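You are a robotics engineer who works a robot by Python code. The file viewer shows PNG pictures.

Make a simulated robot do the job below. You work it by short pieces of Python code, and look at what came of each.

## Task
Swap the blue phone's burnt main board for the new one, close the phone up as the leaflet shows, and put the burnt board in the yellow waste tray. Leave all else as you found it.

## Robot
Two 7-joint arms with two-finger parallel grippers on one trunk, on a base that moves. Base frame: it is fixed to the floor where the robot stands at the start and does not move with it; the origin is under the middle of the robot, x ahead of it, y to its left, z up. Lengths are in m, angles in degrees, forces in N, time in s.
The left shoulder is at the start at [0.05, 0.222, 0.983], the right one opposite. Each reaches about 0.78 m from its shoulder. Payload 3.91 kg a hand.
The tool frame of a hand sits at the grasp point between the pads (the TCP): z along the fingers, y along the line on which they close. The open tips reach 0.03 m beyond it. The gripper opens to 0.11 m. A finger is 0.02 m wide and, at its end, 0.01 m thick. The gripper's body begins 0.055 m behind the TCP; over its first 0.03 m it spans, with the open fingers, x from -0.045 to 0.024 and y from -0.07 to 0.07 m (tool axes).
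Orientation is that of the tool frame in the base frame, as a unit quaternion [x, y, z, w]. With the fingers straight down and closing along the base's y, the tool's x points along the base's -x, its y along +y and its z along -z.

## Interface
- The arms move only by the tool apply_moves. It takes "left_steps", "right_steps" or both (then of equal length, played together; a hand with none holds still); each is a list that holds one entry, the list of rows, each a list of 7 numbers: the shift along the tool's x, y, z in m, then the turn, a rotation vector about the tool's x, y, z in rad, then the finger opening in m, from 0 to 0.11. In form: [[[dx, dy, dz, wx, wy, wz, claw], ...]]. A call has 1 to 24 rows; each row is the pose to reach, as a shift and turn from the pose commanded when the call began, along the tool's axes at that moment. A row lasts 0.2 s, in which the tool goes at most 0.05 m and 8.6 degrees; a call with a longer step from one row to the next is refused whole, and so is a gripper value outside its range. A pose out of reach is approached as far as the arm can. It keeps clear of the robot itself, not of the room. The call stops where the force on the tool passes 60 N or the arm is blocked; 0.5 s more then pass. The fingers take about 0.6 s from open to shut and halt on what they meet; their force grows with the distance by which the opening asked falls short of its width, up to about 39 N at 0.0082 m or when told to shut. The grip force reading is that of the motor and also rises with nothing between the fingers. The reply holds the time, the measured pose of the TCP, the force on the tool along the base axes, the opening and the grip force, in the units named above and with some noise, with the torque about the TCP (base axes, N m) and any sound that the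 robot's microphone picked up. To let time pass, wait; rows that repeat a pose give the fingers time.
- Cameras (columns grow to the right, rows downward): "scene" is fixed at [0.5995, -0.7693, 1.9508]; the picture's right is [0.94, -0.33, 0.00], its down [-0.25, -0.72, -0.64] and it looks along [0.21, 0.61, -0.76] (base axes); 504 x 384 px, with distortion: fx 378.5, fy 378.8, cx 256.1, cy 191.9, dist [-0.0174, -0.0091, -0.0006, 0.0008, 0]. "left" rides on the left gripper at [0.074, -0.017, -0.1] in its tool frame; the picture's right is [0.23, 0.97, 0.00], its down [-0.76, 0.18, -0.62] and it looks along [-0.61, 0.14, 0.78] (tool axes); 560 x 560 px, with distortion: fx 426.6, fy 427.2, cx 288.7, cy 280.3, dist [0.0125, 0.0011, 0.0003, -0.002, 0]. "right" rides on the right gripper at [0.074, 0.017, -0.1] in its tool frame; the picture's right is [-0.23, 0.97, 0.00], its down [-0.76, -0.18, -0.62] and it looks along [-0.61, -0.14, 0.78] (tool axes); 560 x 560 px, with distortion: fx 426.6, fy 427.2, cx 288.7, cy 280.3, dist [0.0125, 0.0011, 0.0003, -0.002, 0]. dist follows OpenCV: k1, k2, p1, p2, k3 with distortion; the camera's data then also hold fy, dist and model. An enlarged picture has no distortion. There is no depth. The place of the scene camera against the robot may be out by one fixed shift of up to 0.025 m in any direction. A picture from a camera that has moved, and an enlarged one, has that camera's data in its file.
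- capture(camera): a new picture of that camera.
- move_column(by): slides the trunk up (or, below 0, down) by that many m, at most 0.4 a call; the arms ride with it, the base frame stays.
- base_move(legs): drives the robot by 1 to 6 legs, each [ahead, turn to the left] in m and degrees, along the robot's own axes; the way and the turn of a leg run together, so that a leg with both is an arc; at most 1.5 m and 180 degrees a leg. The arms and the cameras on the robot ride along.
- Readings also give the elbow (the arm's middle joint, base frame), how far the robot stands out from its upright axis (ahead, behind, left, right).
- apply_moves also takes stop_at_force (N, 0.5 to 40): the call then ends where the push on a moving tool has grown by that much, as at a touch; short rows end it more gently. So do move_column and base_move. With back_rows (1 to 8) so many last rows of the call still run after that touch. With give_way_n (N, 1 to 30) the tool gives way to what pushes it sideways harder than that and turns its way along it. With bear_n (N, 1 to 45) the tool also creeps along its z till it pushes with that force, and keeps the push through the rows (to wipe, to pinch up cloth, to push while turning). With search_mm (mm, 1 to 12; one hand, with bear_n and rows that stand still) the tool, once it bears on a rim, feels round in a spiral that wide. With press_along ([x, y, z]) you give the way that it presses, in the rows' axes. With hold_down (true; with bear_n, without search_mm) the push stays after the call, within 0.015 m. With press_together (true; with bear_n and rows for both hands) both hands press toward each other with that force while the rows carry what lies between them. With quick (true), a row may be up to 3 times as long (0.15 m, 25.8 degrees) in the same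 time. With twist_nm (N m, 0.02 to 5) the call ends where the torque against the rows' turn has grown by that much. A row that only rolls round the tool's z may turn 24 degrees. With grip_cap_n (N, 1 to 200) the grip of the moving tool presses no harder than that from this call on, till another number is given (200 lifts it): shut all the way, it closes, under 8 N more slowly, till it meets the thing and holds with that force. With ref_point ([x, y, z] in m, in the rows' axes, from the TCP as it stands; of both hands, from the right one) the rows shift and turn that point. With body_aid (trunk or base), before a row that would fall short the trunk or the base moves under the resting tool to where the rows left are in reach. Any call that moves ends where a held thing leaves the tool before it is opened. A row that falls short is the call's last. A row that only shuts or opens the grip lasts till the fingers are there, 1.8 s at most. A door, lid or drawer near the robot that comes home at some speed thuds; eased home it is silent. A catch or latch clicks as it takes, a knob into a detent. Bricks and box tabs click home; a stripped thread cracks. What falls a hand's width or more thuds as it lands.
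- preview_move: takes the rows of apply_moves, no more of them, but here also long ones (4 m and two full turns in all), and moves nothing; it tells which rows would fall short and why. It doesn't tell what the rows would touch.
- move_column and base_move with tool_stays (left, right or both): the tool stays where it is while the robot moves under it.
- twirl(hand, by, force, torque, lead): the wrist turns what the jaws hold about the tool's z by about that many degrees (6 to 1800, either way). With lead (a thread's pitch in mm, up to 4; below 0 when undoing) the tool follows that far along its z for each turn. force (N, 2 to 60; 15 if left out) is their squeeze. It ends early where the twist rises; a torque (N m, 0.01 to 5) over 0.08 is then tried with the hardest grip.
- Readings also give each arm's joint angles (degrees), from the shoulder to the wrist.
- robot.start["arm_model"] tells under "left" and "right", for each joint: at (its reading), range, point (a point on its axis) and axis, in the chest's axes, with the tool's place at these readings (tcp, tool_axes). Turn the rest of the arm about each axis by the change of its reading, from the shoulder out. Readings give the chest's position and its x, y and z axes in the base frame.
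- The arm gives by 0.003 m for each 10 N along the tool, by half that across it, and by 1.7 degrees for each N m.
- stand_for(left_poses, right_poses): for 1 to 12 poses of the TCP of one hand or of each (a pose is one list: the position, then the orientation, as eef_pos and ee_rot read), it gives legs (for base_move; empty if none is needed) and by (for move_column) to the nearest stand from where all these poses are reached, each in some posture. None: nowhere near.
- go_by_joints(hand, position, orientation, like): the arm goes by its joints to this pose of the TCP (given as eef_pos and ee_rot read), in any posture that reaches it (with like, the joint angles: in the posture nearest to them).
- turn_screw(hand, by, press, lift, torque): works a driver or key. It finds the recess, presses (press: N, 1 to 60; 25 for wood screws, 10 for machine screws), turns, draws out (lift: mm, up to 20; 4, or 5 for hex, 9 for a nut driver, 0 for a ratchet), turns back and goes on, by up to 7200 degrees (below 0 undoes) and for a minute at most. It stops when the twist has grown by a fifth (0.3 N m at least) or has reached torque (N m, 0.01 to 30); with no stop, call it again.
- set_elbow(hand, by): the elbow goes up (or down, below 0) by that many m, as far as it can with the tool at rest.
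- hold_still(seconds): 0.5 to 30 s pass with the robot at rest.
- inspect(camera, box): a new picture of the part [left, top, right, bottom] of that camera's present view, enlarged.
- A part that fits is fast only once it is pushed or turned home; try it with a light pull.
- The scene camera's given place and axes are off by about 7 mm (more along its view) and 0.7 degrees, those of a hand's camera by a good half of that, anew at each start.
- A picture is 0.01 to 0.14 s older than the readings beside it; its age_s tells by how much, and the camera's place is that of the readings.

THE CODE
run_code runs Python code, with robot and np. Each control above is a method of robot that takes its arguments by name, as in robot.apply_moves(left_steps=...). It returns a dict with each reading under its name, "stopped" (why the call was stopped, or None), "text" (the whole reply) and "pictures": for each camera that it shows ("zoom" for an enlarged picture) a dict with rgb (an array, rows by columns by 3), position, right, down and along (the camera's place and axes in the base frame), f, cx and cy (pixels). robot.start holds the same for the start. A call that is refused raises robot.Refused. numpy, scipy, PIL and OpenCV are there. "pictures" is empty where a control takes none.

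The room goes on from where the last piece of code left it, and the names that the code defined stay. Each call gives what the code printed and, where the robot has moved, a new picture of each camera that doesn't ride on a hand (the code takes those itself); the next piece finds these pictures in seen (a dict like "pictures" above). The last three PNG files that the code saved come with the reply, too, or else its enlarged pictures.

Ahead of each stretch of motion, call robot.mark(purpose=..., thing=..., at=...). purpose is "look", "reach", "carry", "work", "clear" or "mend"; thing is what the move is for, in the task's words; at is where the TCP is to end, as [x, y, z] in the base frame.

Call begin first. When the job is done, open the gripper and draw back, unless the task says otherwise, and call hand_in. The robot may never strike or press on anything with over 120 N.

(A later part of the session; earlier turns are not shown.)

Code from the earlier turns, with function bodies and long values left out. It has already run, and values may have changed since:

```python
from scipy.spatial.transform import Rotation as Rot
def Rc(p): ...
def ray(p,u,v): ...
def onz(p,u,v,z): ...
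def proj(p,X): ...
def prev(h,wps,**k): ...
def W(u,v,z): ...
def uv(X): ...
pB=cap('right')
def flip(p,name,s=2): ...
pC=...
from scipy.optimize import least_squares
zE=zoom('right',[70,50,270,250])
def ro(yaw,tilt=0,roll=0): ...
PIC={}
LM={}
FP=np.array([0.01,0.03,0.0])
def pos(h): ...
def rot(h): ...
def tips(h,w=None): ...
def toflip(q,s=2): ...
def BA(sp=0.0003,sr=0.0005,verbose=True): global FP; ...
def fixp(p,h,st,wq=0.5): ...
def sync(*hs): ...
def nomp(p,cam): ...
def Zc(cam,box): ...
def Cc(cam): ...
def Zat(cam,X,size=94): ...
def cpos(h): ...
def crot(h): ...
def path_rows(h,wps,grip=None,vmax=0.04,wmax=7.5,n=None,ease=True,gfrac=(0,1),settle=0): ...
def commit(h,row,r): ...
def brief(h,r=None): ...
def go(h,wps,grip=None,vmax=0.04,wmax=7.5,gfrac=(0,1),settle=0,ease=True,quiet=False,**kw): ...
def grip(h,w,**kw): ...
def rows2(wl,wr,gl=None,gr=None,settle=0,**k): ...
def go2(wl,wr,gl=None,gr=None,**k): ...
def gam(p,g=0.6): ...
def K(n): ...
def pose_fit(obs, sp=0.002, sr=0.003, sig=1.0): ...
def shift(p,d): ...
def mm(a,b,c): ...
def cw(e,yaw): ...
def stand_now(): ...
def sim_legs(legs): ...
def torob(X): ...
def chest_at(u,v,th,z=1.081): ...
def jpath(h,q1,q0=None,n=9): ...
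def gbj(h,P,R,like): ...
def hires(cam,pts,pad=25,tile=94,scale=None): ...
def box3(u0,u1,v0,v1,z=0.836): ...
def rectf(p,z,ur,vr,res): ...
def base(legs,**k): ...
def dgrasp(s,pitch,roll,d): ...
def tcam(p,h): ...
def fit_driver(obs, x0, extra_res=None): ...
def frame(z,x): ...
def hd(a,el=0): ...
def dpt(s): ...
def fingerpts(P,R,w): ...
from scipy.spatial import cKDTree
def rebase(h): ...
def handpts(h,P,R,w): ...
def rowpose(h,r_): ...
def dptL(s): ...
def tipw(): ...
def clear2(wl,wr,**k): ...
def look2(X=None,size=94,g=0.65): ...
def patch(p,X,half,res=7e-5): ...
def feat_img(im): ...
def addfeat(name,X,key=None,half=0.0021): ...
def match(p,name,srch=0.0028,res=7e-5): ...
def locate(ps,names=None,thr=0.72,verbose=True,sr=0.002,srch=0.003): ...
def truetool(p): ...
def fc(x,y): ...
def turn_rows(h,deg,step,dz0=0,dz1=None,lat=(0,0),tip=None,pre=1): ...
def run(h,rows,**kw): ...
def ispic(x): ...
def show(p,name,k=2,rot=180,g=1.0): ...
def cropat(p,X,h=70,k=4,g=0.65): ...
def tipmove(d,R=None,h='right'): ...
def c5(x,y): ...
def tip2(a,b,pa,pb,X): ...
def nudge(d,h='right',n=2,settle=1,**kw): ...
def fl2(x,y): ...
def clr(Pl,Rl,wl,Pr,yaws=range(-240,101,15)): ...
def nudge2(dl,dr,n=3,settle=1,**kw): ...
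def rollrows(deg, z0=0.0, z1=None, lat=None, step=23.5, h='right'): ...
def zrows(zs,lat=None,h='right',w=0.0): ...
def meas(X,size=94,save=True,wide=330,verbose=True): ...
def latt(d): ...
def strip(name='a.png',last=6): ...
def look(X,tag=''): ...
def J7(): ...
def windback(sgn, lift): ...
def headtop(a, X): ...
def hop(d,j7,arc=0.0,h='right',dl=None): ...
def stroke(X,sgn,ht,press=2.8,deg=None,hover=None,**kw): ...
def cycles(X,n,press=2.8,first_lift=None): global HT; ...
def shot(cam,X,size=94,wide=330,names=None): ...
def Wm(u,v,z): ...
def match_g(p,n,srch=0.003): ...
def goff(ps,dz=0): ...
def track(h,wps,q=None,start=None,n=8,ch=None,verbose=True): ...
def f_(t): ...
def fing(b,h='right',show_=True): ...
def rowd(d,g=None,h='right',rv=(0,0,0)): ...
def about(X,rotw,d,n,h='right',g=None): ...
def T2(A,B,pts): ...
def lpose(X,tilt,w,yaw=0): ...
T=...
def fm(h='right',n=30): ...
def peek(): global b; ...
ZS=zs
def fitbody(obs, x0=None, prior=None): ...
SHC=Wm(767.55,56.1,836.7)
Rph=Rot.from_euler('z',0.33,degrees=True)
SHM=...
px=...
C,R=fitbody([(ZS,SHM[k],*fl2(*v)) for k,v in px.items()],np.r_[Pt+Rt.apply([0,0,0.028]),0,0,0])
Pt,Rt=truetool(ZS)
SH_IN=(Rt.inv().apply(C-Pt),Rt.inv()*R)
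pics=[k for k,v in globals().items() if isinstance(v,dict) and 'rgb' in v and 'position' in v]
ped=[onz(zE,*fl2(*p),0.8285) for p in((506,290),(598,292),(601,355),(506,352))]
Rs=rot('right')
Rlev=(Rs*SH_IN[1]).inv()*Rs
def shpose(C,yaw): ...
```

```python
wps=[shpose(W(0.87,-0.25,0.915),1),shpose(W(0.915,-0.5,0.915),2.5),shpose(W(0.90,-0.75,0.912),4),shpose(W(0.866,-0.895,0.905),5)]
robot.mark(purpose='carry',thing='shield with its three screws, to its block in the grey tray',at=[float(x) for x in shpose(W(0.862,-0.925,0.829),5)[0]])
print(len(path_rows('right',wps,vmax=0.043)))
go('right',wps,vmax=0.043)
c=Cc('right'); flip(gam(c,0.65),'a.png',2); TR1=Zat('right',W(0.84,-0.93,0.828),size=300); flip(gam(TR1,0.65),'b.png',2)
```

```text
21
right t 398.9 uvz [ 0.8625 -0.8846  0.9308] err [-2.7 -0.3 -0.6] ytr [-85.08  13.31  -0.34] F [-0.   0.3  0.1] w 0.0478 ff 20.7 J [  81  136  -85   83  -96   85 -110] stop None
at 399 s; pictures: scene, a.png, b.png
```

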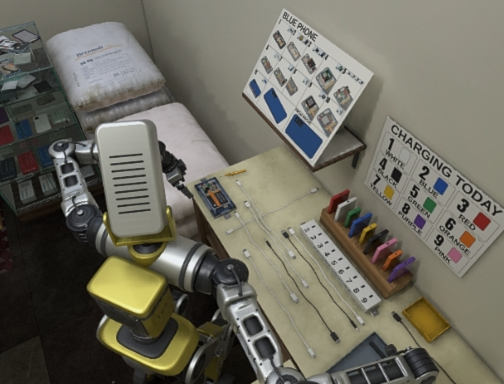

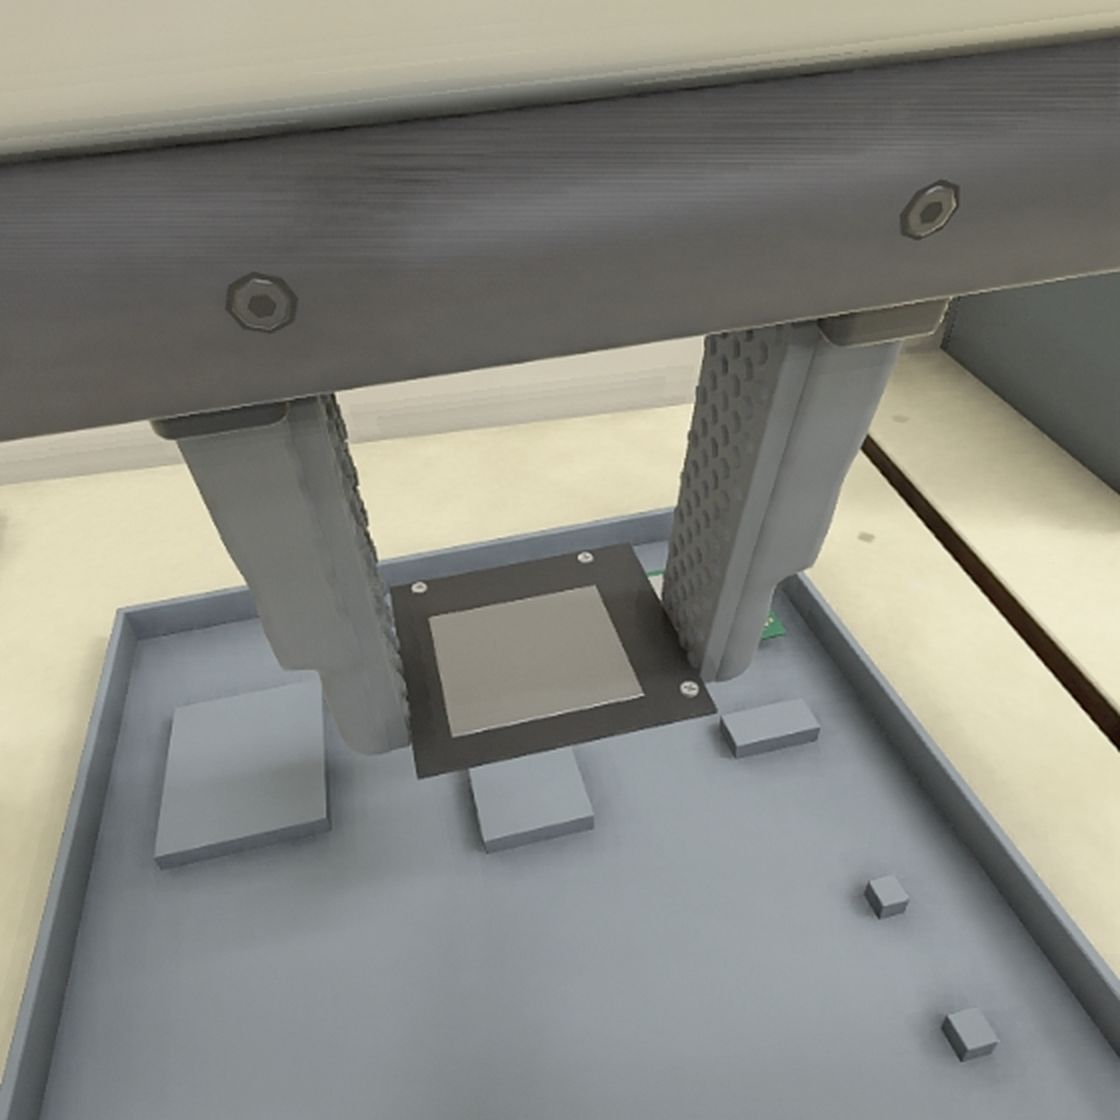

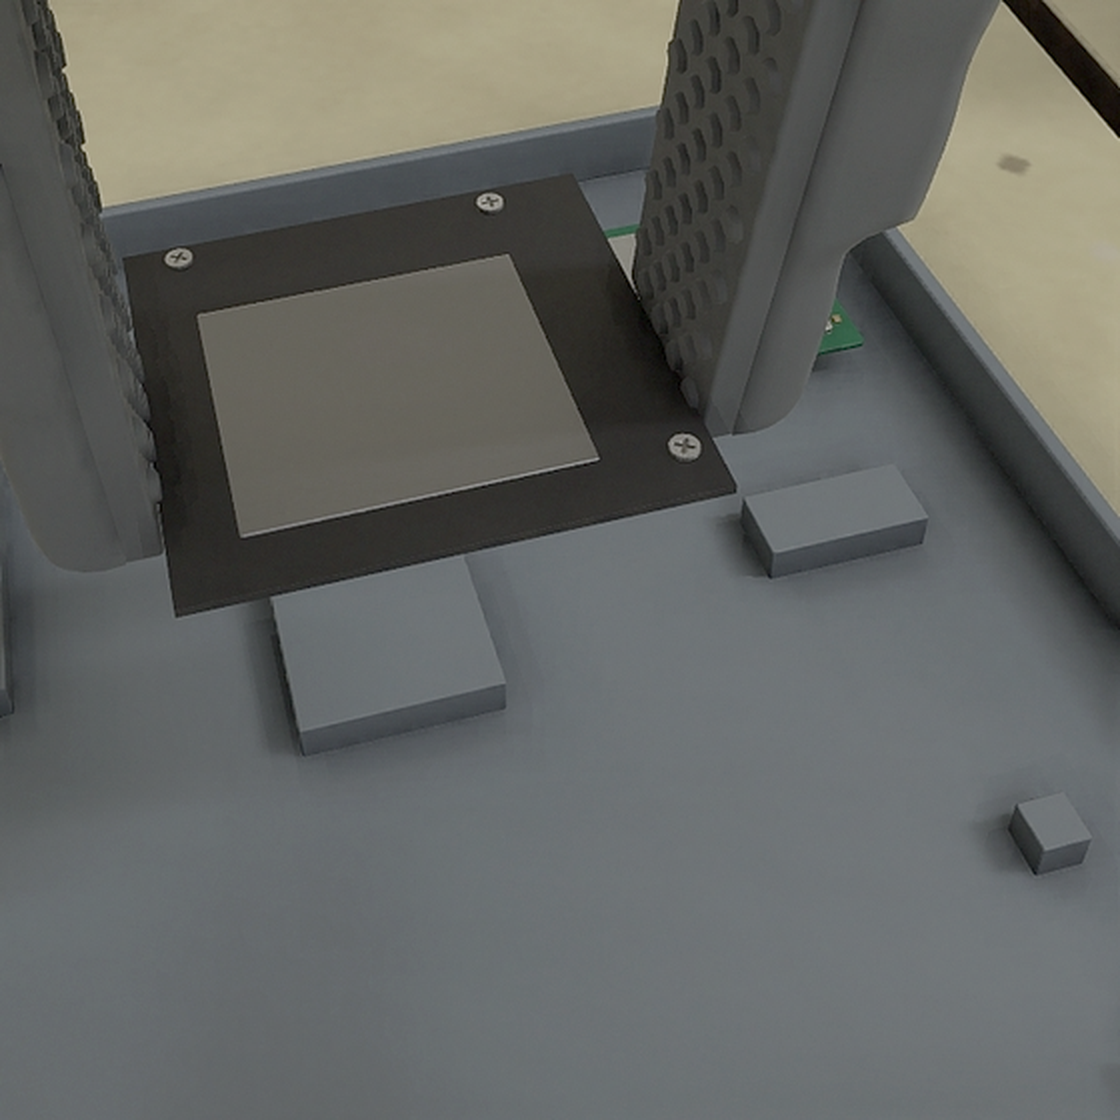

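```python
for zf in (0.8215,0.8225):
  for tp,bt in(((302,730),(304,755)),((505,683),(504,709)),((773,553),(771,577)),((927,517),(922,542))):
    Bm=onz(TR1,*fl2(*bt),zf); o,d=ray(TR1,*fl2(*tp)); t=((Bm-o)[:2]@d[:2])/(d[:2]@d[:2]); print((uv(Bm)*1000).round(1),'top',((o+t*d)[2]*1000).round(1))
print(uv(onz(TR1,*fl2(466,557),0.829))*1000, uv(onz(TR1,*fl2(862,344),0.8305))*1000)
```

```text
[ 879.  -909.2  821.5] top 827.1
[ 851.5 -911.6  821.5] top 827.4
[ 809.3 -926.5  821.5] top 826.8
[ 785.7 -928.8  821.5] top 827.0
[ 879.  -908.6  822.5] top 828.1
[ 851.6 -910.9  822.5] top 828.4
[ 809.6 -925.8  822.5] top 827.8
[ 786.1 -928.   822.5] top 828.0
[ 853.0179 -932.0426  829.    ] [ 783.64   -961.7871  830.5   ]
at 399 s; pictures: none, as the robot has not moved
```

```python
PED=Wm(866.4,-923.1,828.7)
go('right',[shpose(PED+mm(0,3,25),4.8),shpose(PED+mm(0,0,5.5),4.8)+(0.012,)],settle=1)
C=pos('right')+rot('right').apply(SH_IN[0]); e=uv(C-PED)*1000; print('off',e.round(1))
nudge(mm(-0.8*e[0],-0.8*e[1],-e[2]-2.5),n=8,settle=1,stop_at_force=2)
C=pos('right')+rot('right').apply(SH_IN[0]); print('off',(uv(C-PED)*1000).round(1))
z=Zat('right',C,size=260); flip(gam(z,0.65),'a.png',2)
```

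```text
right t 400.2 uvz [ 0.8638 -0.9107  0.8587] err [-1.8  1.7 -1.9] ytr [-85.24  13.14  -0.27] F [ 0.4  0.4 -0.5] w 0.0478 ff 20.7 J [  88  132  -98   75  -98   76 -113] stop None
off [-1.9  1.6  3.6]
  CMD reset right
right t 402.2 uvz [ 0.8633 -0.9135  0.8562] err [0. 0. 0.] ytr [-85.14  13.14  -0.33] F [-0.1 -0.8  1.2] w 0.0478 ff 21.1 J [  88  132  -99   74  -98   75 -114] stop stopped in row 8 (right hand): the force on the tool changed by as much as was asked; the commanded pose now lies on the row's line, as far along as the tool got
  > stopped in row 8 (right hand): the force on the tool changed by as much as was asked; the commanded pose now lies on the row's line, as far along as the tool got
  M [0.02, 0.01, 0.01]
off [-2.4 -1.1  1.1]
at 402 s; pictures: scene, a.png
```

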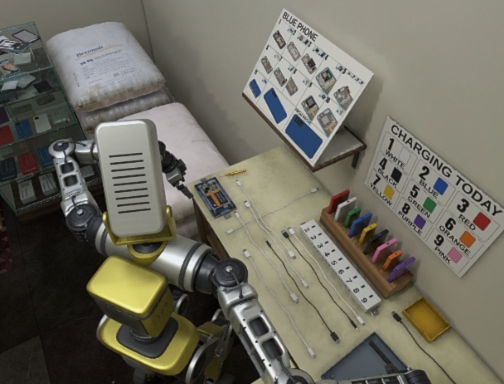

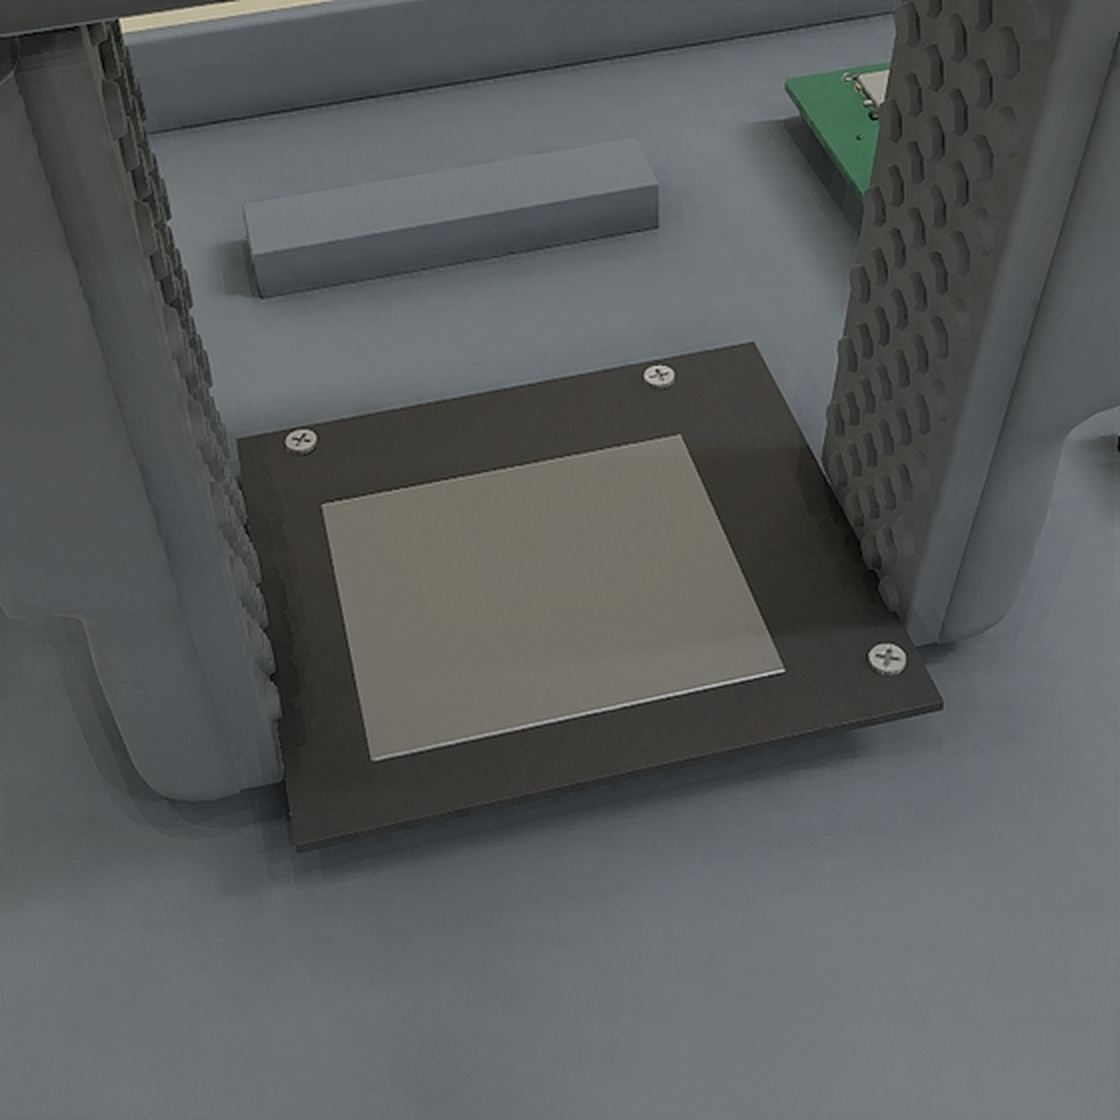

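```python
robot.mark(purpose='clear',thing='shield on its block',at=[float(x) for x in W(0.84,-0.86,0.93)])
run('right',[rowd(np.zeros(3),g) for g in (0.047,0.051,0.058,0.062)])
p0=pos('right'); rebase('right')
go('right',[(p0+mm(0,2,14),None,0.012),(W(0.838,-0.865,0.925),ro(-86,4))],grip=0.068)
c=Cc('right'); flip(gam(c,0.65),'a.png',2); TR2=Zat('right',W(0.835,-0.95,0.829),size=260); flip(gam(TR2,0.65),'b.png',2)
NB1=Zat('right',W(0.806,-0.98,0.83),size=110); flip(gam(NB1,0.65),'c.png',2)
```

```text
right t 403.3 uvz [ 0.8632 -0.9135  0.8562] err [-0.1  0.   0. ] ytr [-85.14  13.14  -0.33] F [-0.5  0.7  0.3] w 0.0626 ff 0.0 J [  88  132  -99   74  -98   75 -114] stop None
  > left_mean force: [0.09, 0.3, 0.24]
  > right_mean force: [-0.2, -0.18, -0.04]
  M [0.02, 0.01, 0.0]
right t 404.6 uvz [ 0.8374 -0.8651  0.9245] err [-0.6 -0.1 -0.5] ytr [-86.09   4.09  -0.08] F [-0.2 -0.8 -0.8] w 0.0683 ff 0.1 J [  84  139  -86   84  -89   89 -112] stop None
at 405 s; pictures: scene, a.png, b.png, c.png
```

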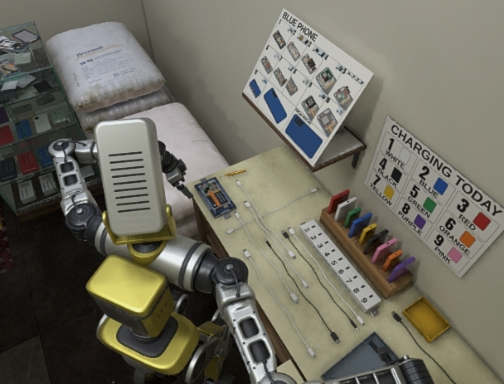

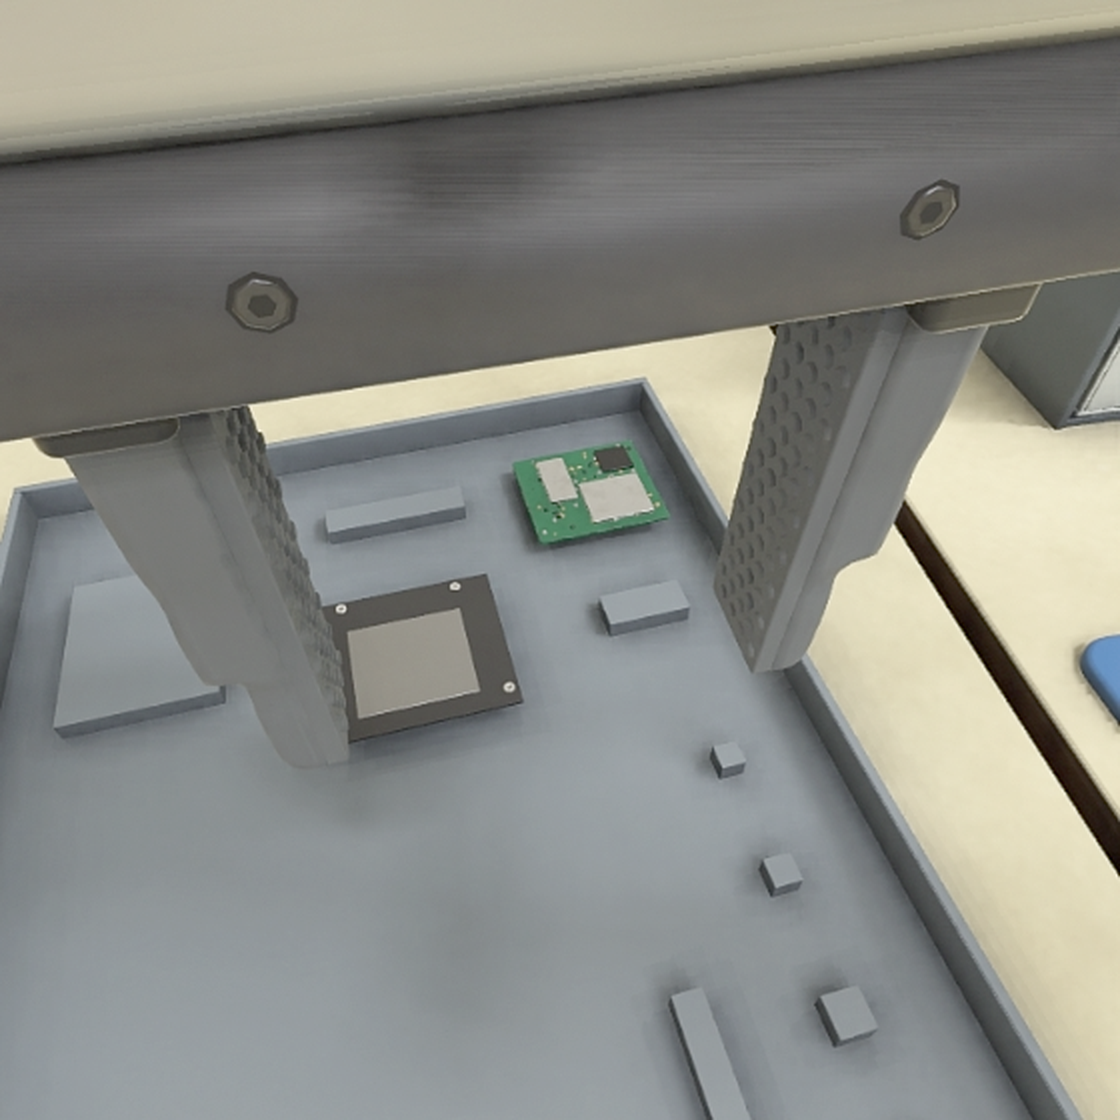

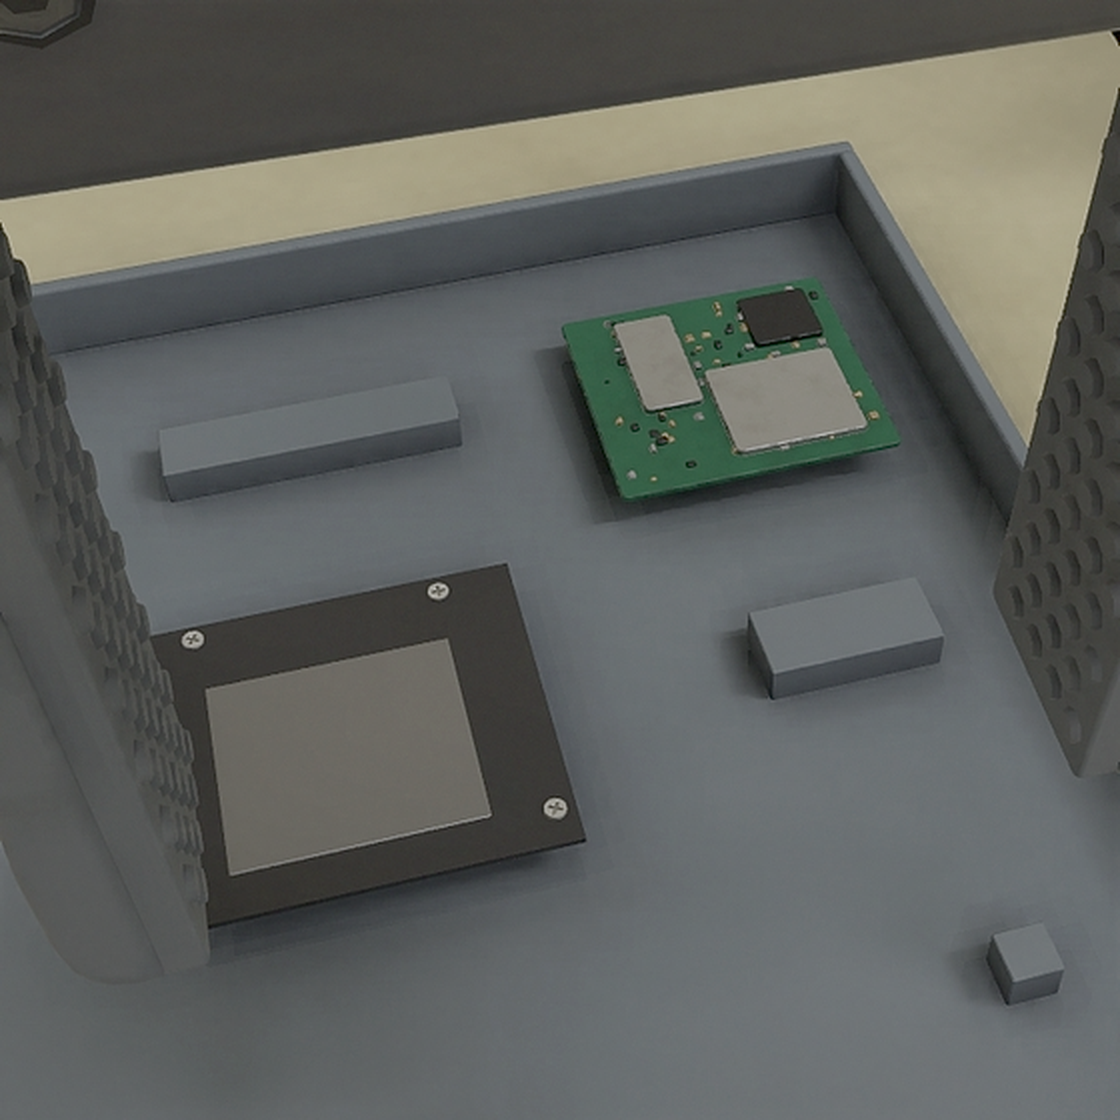

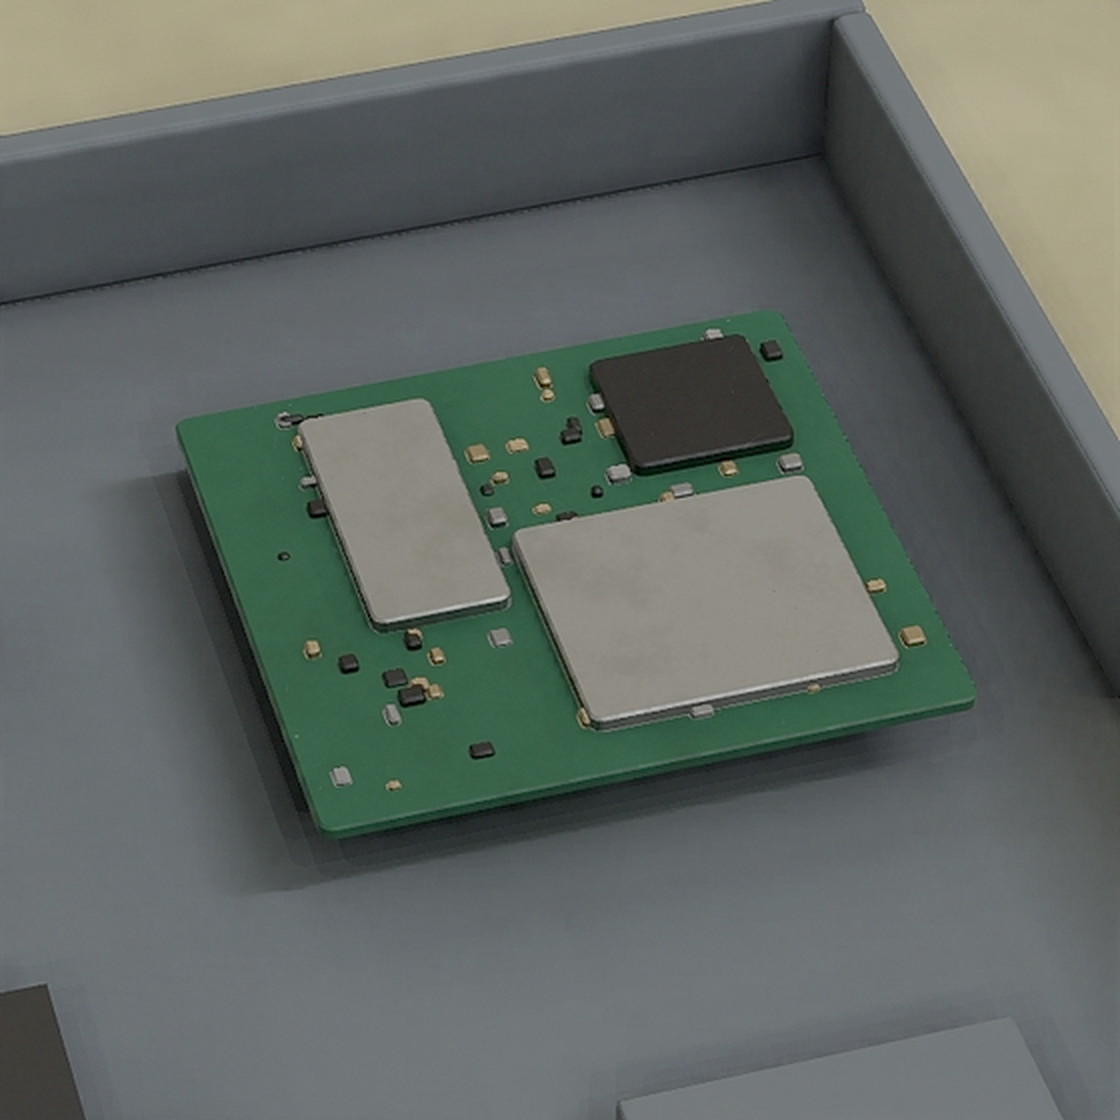

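```python
def cpose(X,R,sx):
    # pose whose finger corner (side sx of the tool's x), midway between the fingers, is at X
    return X-R.apply([sx*FP[0],0,FP[1]]),R
HD=cpose(Wm(777.7,-3,838.3),ro(-90,-55),-1); print(uv(HD[0]))
wr=[(W(0.89,-0.72,0.935),ro(-88,-5)),(W(0.90,-0.45,0.935),ro(-90,-22)),(W(0.83,-0.17,0.915),ro(-90,-45)),(HD[0]+mm(3,-15,25),HD[1]),(HD[0]+mm(0,0,6),HD[1],0.015)]
q=track('right',wr); prev('right',wr)
FLEXG=(Wm(769.7,40.5,834.8+29.5),ro(-90))
CAMG=cpose(Wm(809,70.4,833.6),ro(-180,-45),-1); print(uv(CAMG[0]))
track('left',[(W(0.73,0.07,0.92),ro(-50,10)),(FLEXG[0]+mm(0,0,20),FLEXG[1]),FLEXG,(W(0.857,0.06,0.93),ro(-90)),(W(0.857,0.06,0.85),ro(-90)),(W(0.83,0.06,0.90),ro(-135,-20)),CAMG,cpose(Wm(808,44.8,833.6),ro(-180,-45),-1),cpose(Wm(960,30,821),ro(-180,-45),-1)])
HR=handpts('right',*HD,0.068); T=cKDTree(HR); print('low',HR[:,2].min())
for nm,p in(('flex',FLEXG),('cM',CAMG),('cY',cpose(Wm(808,44.8,833.6),ro(-180,-45),-1))): print(nm,T.query(handpts('left',*p,0.015))[0].min().round(4))
```

```text
[ 0.7777 -0.0217  0.8631]
right [ 0.89  -0.72   0.935] J [ 84 133 -82 101 -81  93 -86] err 0.0 elb [ 0.6  -0.75  1.11] wr [ 0.89 -0.74  1.12]
right [ 0.9   -0.45   0.935] J [ 87 113 -83 127 -72  76 -40] err 0.0 elb [ 0.7  -0.73  1.09] wr [ 0.9  -0.52  1.11]
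right [ 0.83  -0.17   0.915] J [  80   68  -88  134 -111   44   19] err 0.0 elb [ 0.87 -0.59  1.07] wr [ 0.83 -0.3   1.05]
right [ 0.781 -0.037  0.888] J [  69   40  -85  122 -142   44   42] err 0.0 elb [ 0.9  -0.46  1.  ] wr [ 0.78 -0.19  1.  ]
Traceback (most recent call last):
  File "code208", line 6, in <module>
    q=track('right',wr); prev('right',wr)
  File "code154", line 3, in track
    for P,R in wps:
        ^^^
ValueError: too many values to unpack (expected 2)
at 405 s; pictures: none, as the robot has not moved
```

```python
q=track('right',[w[:2] for w in wr]); prev('right',wr)
FLEXG=(Wm(769.7,40.5,834.8+29.5),ro(-90))
CAMG=cpose(Wm(809,70.4,833.6),ro(-180,-45),-1); print(uv(CAMG[0]))
track('left',[(W(0.73,0.07,0.92),ro(-50,10)),(FLEXG[0]+mm(0,0,20),FLEXG[1]),FLEXG,(W(0.857,0.06,0.93),ro(-90)),(W(0.857,0.06,0.85),ro(-90)),(W(0.83,0.06,0.90),ro(-135,-20)),CAMG,cpose(Wm(808,44.8,833.6),ro(-180,-45),-1),cpose(Wm(960,30,821),ro(-180,-45),-1)])
HR=handpts('right',*HD,0.068); T=cKDTree(HR); print('low',HR[:,2].min())
for nm,p in(('flex',FLEXG),('cM',CAMG),('cY',cpose(Wm(808,44.8,833.6),ro(-180,-45),-1))): print(nm,T.query(handpts('left',*p,0.015))[0].min().round(4))
```

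```text
right [ 0.89  -0.72   0.935] J [ 84 133 -82 101 -81  93 -86] err 0.0 elb [ 0.6  -0.75  1.11] wr [ 0.89 -0.74  1.12]
right [ 0.9   -0.45   0.935] J [ 87 113 -83 127 -72  76 -40] err 0.0 elb [ 0.7  -0.73  1.09] wr [ 0.9  -0.52  1.11]
right [ 0.83  -0.17   0.915] J [  80   68  -88  134 -111   44   19] err 0.0 elb [ 0.87 -0.59  1.07] wr [ 0.83 -0.3   1.05]
right [ 0.781 -0.037  0.888] J [  69   40  -85  122 -142   44   42] err 0.0 elb [ 0.9  -0.46  1.  ] wr [ 0.78 -0.19  1.  ]
right [ 0.778 -0.022  0.869] J [  66   37  -86  118 -145   43   42] err 0.0 elb [ 0.89 -0.44  0.99] wr [ 0.78 -0.18  0.98]
24 every row is in reach
[0.7949 0.0704 0.8613]
left [0.73 0.07 0.92] J [ 95  39 -93  99  98 -81 -27] err 0.0 elb [0.44 0.19 1.11] wr [0.71 0.1  1.11]
left [0.77  0.04  0.884] J [ 93  24 -97  89  93 -85 -62] err 0.0 elb [0.51 0.16 1.1 ] wr [0.77 0.04 1.07]
left [0.77  0.04  0.864] J [ 91  24 -98  89  91 -83 -62] err 0.0 elb [0.51 0.16 1.09] wr [0.77 0.04 1.05]
left [0.857 0.06  0.93 ] J [ 96   8 -94  57  97 -91 -78] err 0.0 elb [0.57 0.1  1.12] wr [0.86 0.06 1.12]
left [0.857 0.06  0.85 ] J [ 88   7 -97  56  93 -83 -78] err 0.0 elb [0.57 0.1  1.07] wr [0.86 0.06 1.04]
left [0.83 0.06 0.9 ] J [  98   19 -102   87   78  -76 -101] err 0.0 elb [0.53 0.14 1.12] wr [0.78 0.01 1.08]
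left [0.795 0.07  0.861] J [  91   43 -110  111   47  -38 -126] err 0.0 elb [0.42 0.2  1.09] wr [0.66 0.07 1.  ]
left [0.794 0.045 0.861] J [  90   41 -108  113   43  -42 -121] err 0.0 elb [0.43 0.19 1.08] wr [0.66 0.04 1.  ]
left [0.946 0.03  0.849] J [  88   13 -107   74   62  -34 -137] err 0.0 elb [0.55 0.12 1.07] wr [0.81 0.03 0.98]
low 0.8377399511536401
flex 0.0225
cM 0.0191
cY 0.0045
at 405 s; pictures: scene
```

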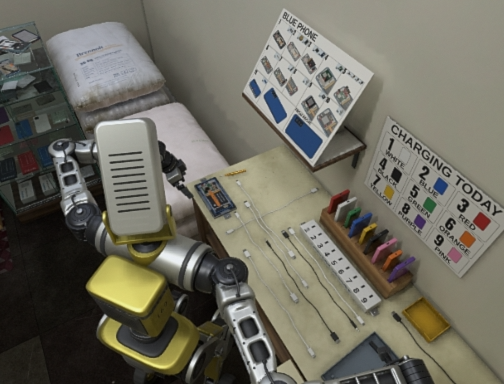

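```python
HD=cpose(Wm(777.7,-6,838.3),ro(-90,-55),-1)
wr=[(W(0.89,-0.72,0.935),ro(-88,-5)),(W(0.90,-0.45,0.935),ro(-90,-22)),(W(0.83,-0.17,0.915),ro(-90,-45)),(HD[0]+mm(3,-15,27),HD[1]),(HD[0]+mm(0,0,8),HD[1],0.02)]
robot.mark(purpose='reach',thing='blue phone, to hold it down by its rims',at=[float(x) for x in HD[0]])
print(len(path_rows('right',wr,vmax=0.044))); clear2([(cpos('left'),None)],wr,vmax=0.044)
go('right',wr,vmax=0.044)
b=shot('right',Wm(777,45,836),size=280,wide=480); flip(gam(b[0],0.65),'b.png',2); fing(b[0])
c=Cc('right'); flip(gam(c,0.65),'a.png',2)
```

```text
23
[(0.772, 0.873), (0.742, 0.873), (0.712, 0.873), (0.682, 0.873), (0.65, 0.873), (0.617, 0.873), (0.584, 0.873), (0.551, 0.873), (0.518, 0.873), (0.486, 0.873), (0.452, 0.873), (0.411, 0.873), (0.369, 0.873), (0.325, 0.873), (0.282, 0.873), (0.239, 0.873), (0.199, 0.873), (0.159, 0.873), (0.112, 0.873), (0.069, 0.873), (0.046, 0.873), (0.042, 0.873), (0.041, 0.873)]
right t 409.6 uvz [ 0.7821 -0.0224  0.8735] err [4.4 2.3 2.4] ytr [-90.26 -55.02  -0.12] F [-0.2  0.2  0.5] w 0.0683 ff 0.0 J [  67   37  -86  118 -144   43   42] stop None
loc 30 d [-2.48 -0.79 -1.05] [ 0.2  -0.58 -0.06] rms 0.057 ['y4', 'e0']
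pad corners [[815.33, 6.56, 863.63], [815.4, -4.47, 847.81], [747.04, 6.95, 863.06], [747.11, -4.08, 847.23]] mid [781.22   1.24 855.43]
at 410 s; pictures: scene, b.png, a.png
```

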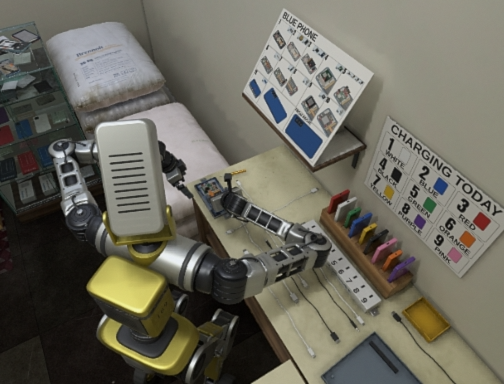

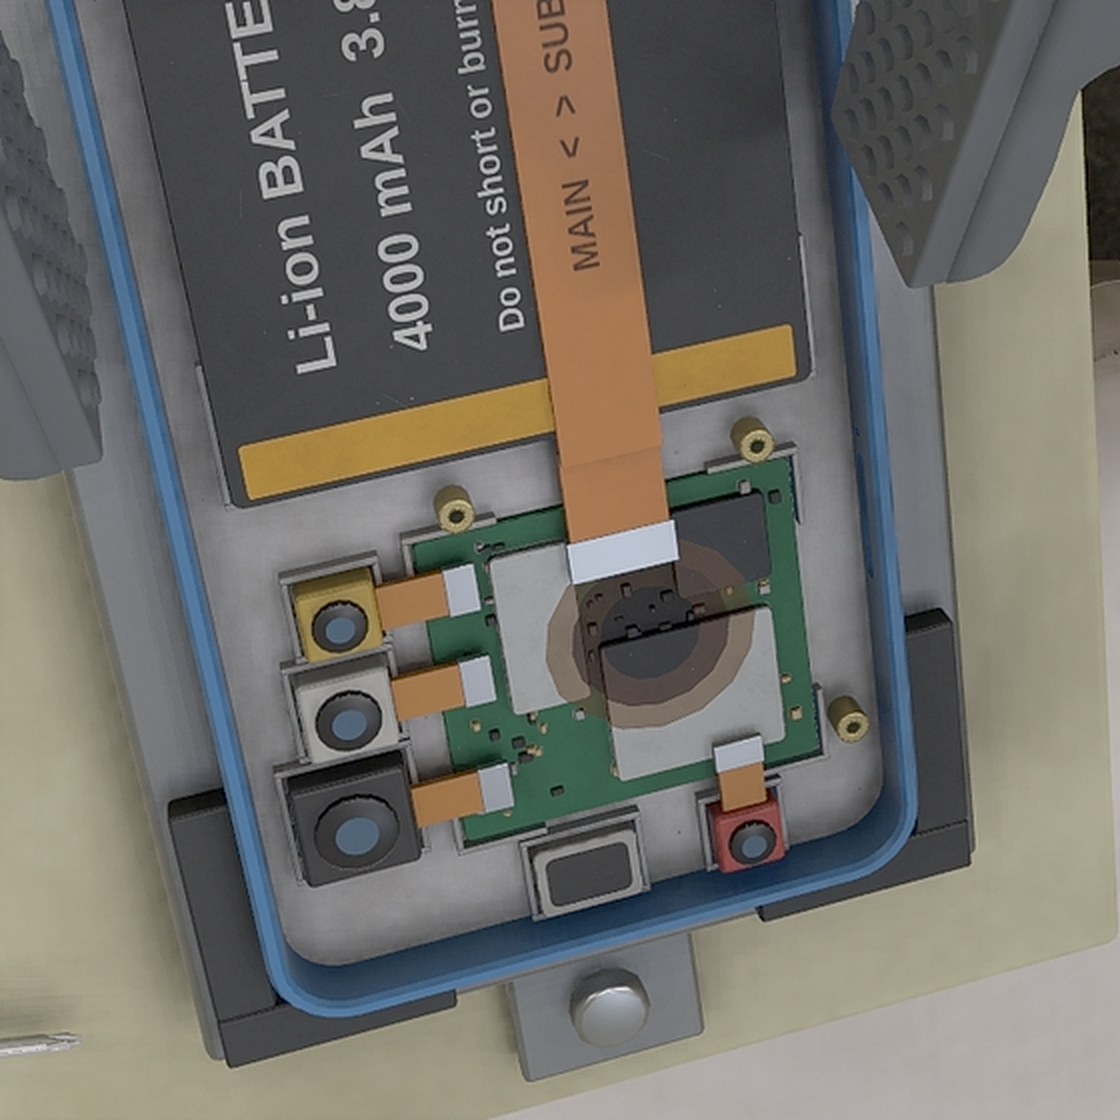

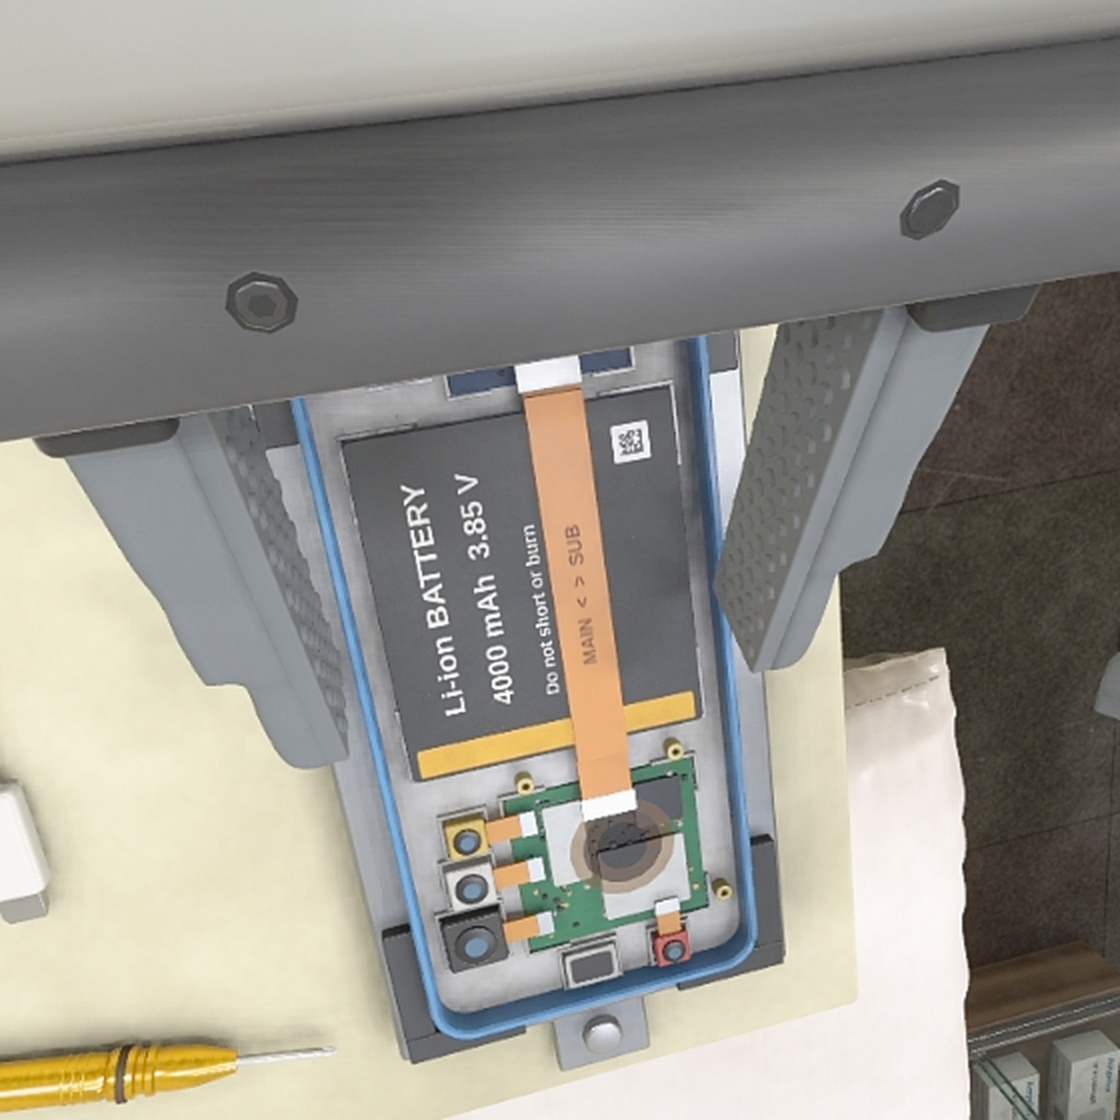

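```python
BR=[]
for X in (Wm(795,57,835),Wm(762,70,835),Wm(768,42,835)):
    q=shot('right',X,size=110,wide=480); BR.append(q[0])
for i,n in enumerate('abc'): flip(gam(BR[i],0.65),n+'.png',2)
```

```text
loc 19 d [-2.06 -0.78 -1.  ] [ 0.15 -0.46 -0.04] rms 0.061 ['e0', 'e2']
loc 21 d [-1.86 -0.86 -1.07] [ 0.17 -0.36 -0.05] rms 0.061 []
loc 17 d [-2.09 -0.71 -1.01] [ 0.13 -0.47 -0.06] rms 0.047 ['y4']
at 410 s; pictures: a.png, b.png, c.png
```

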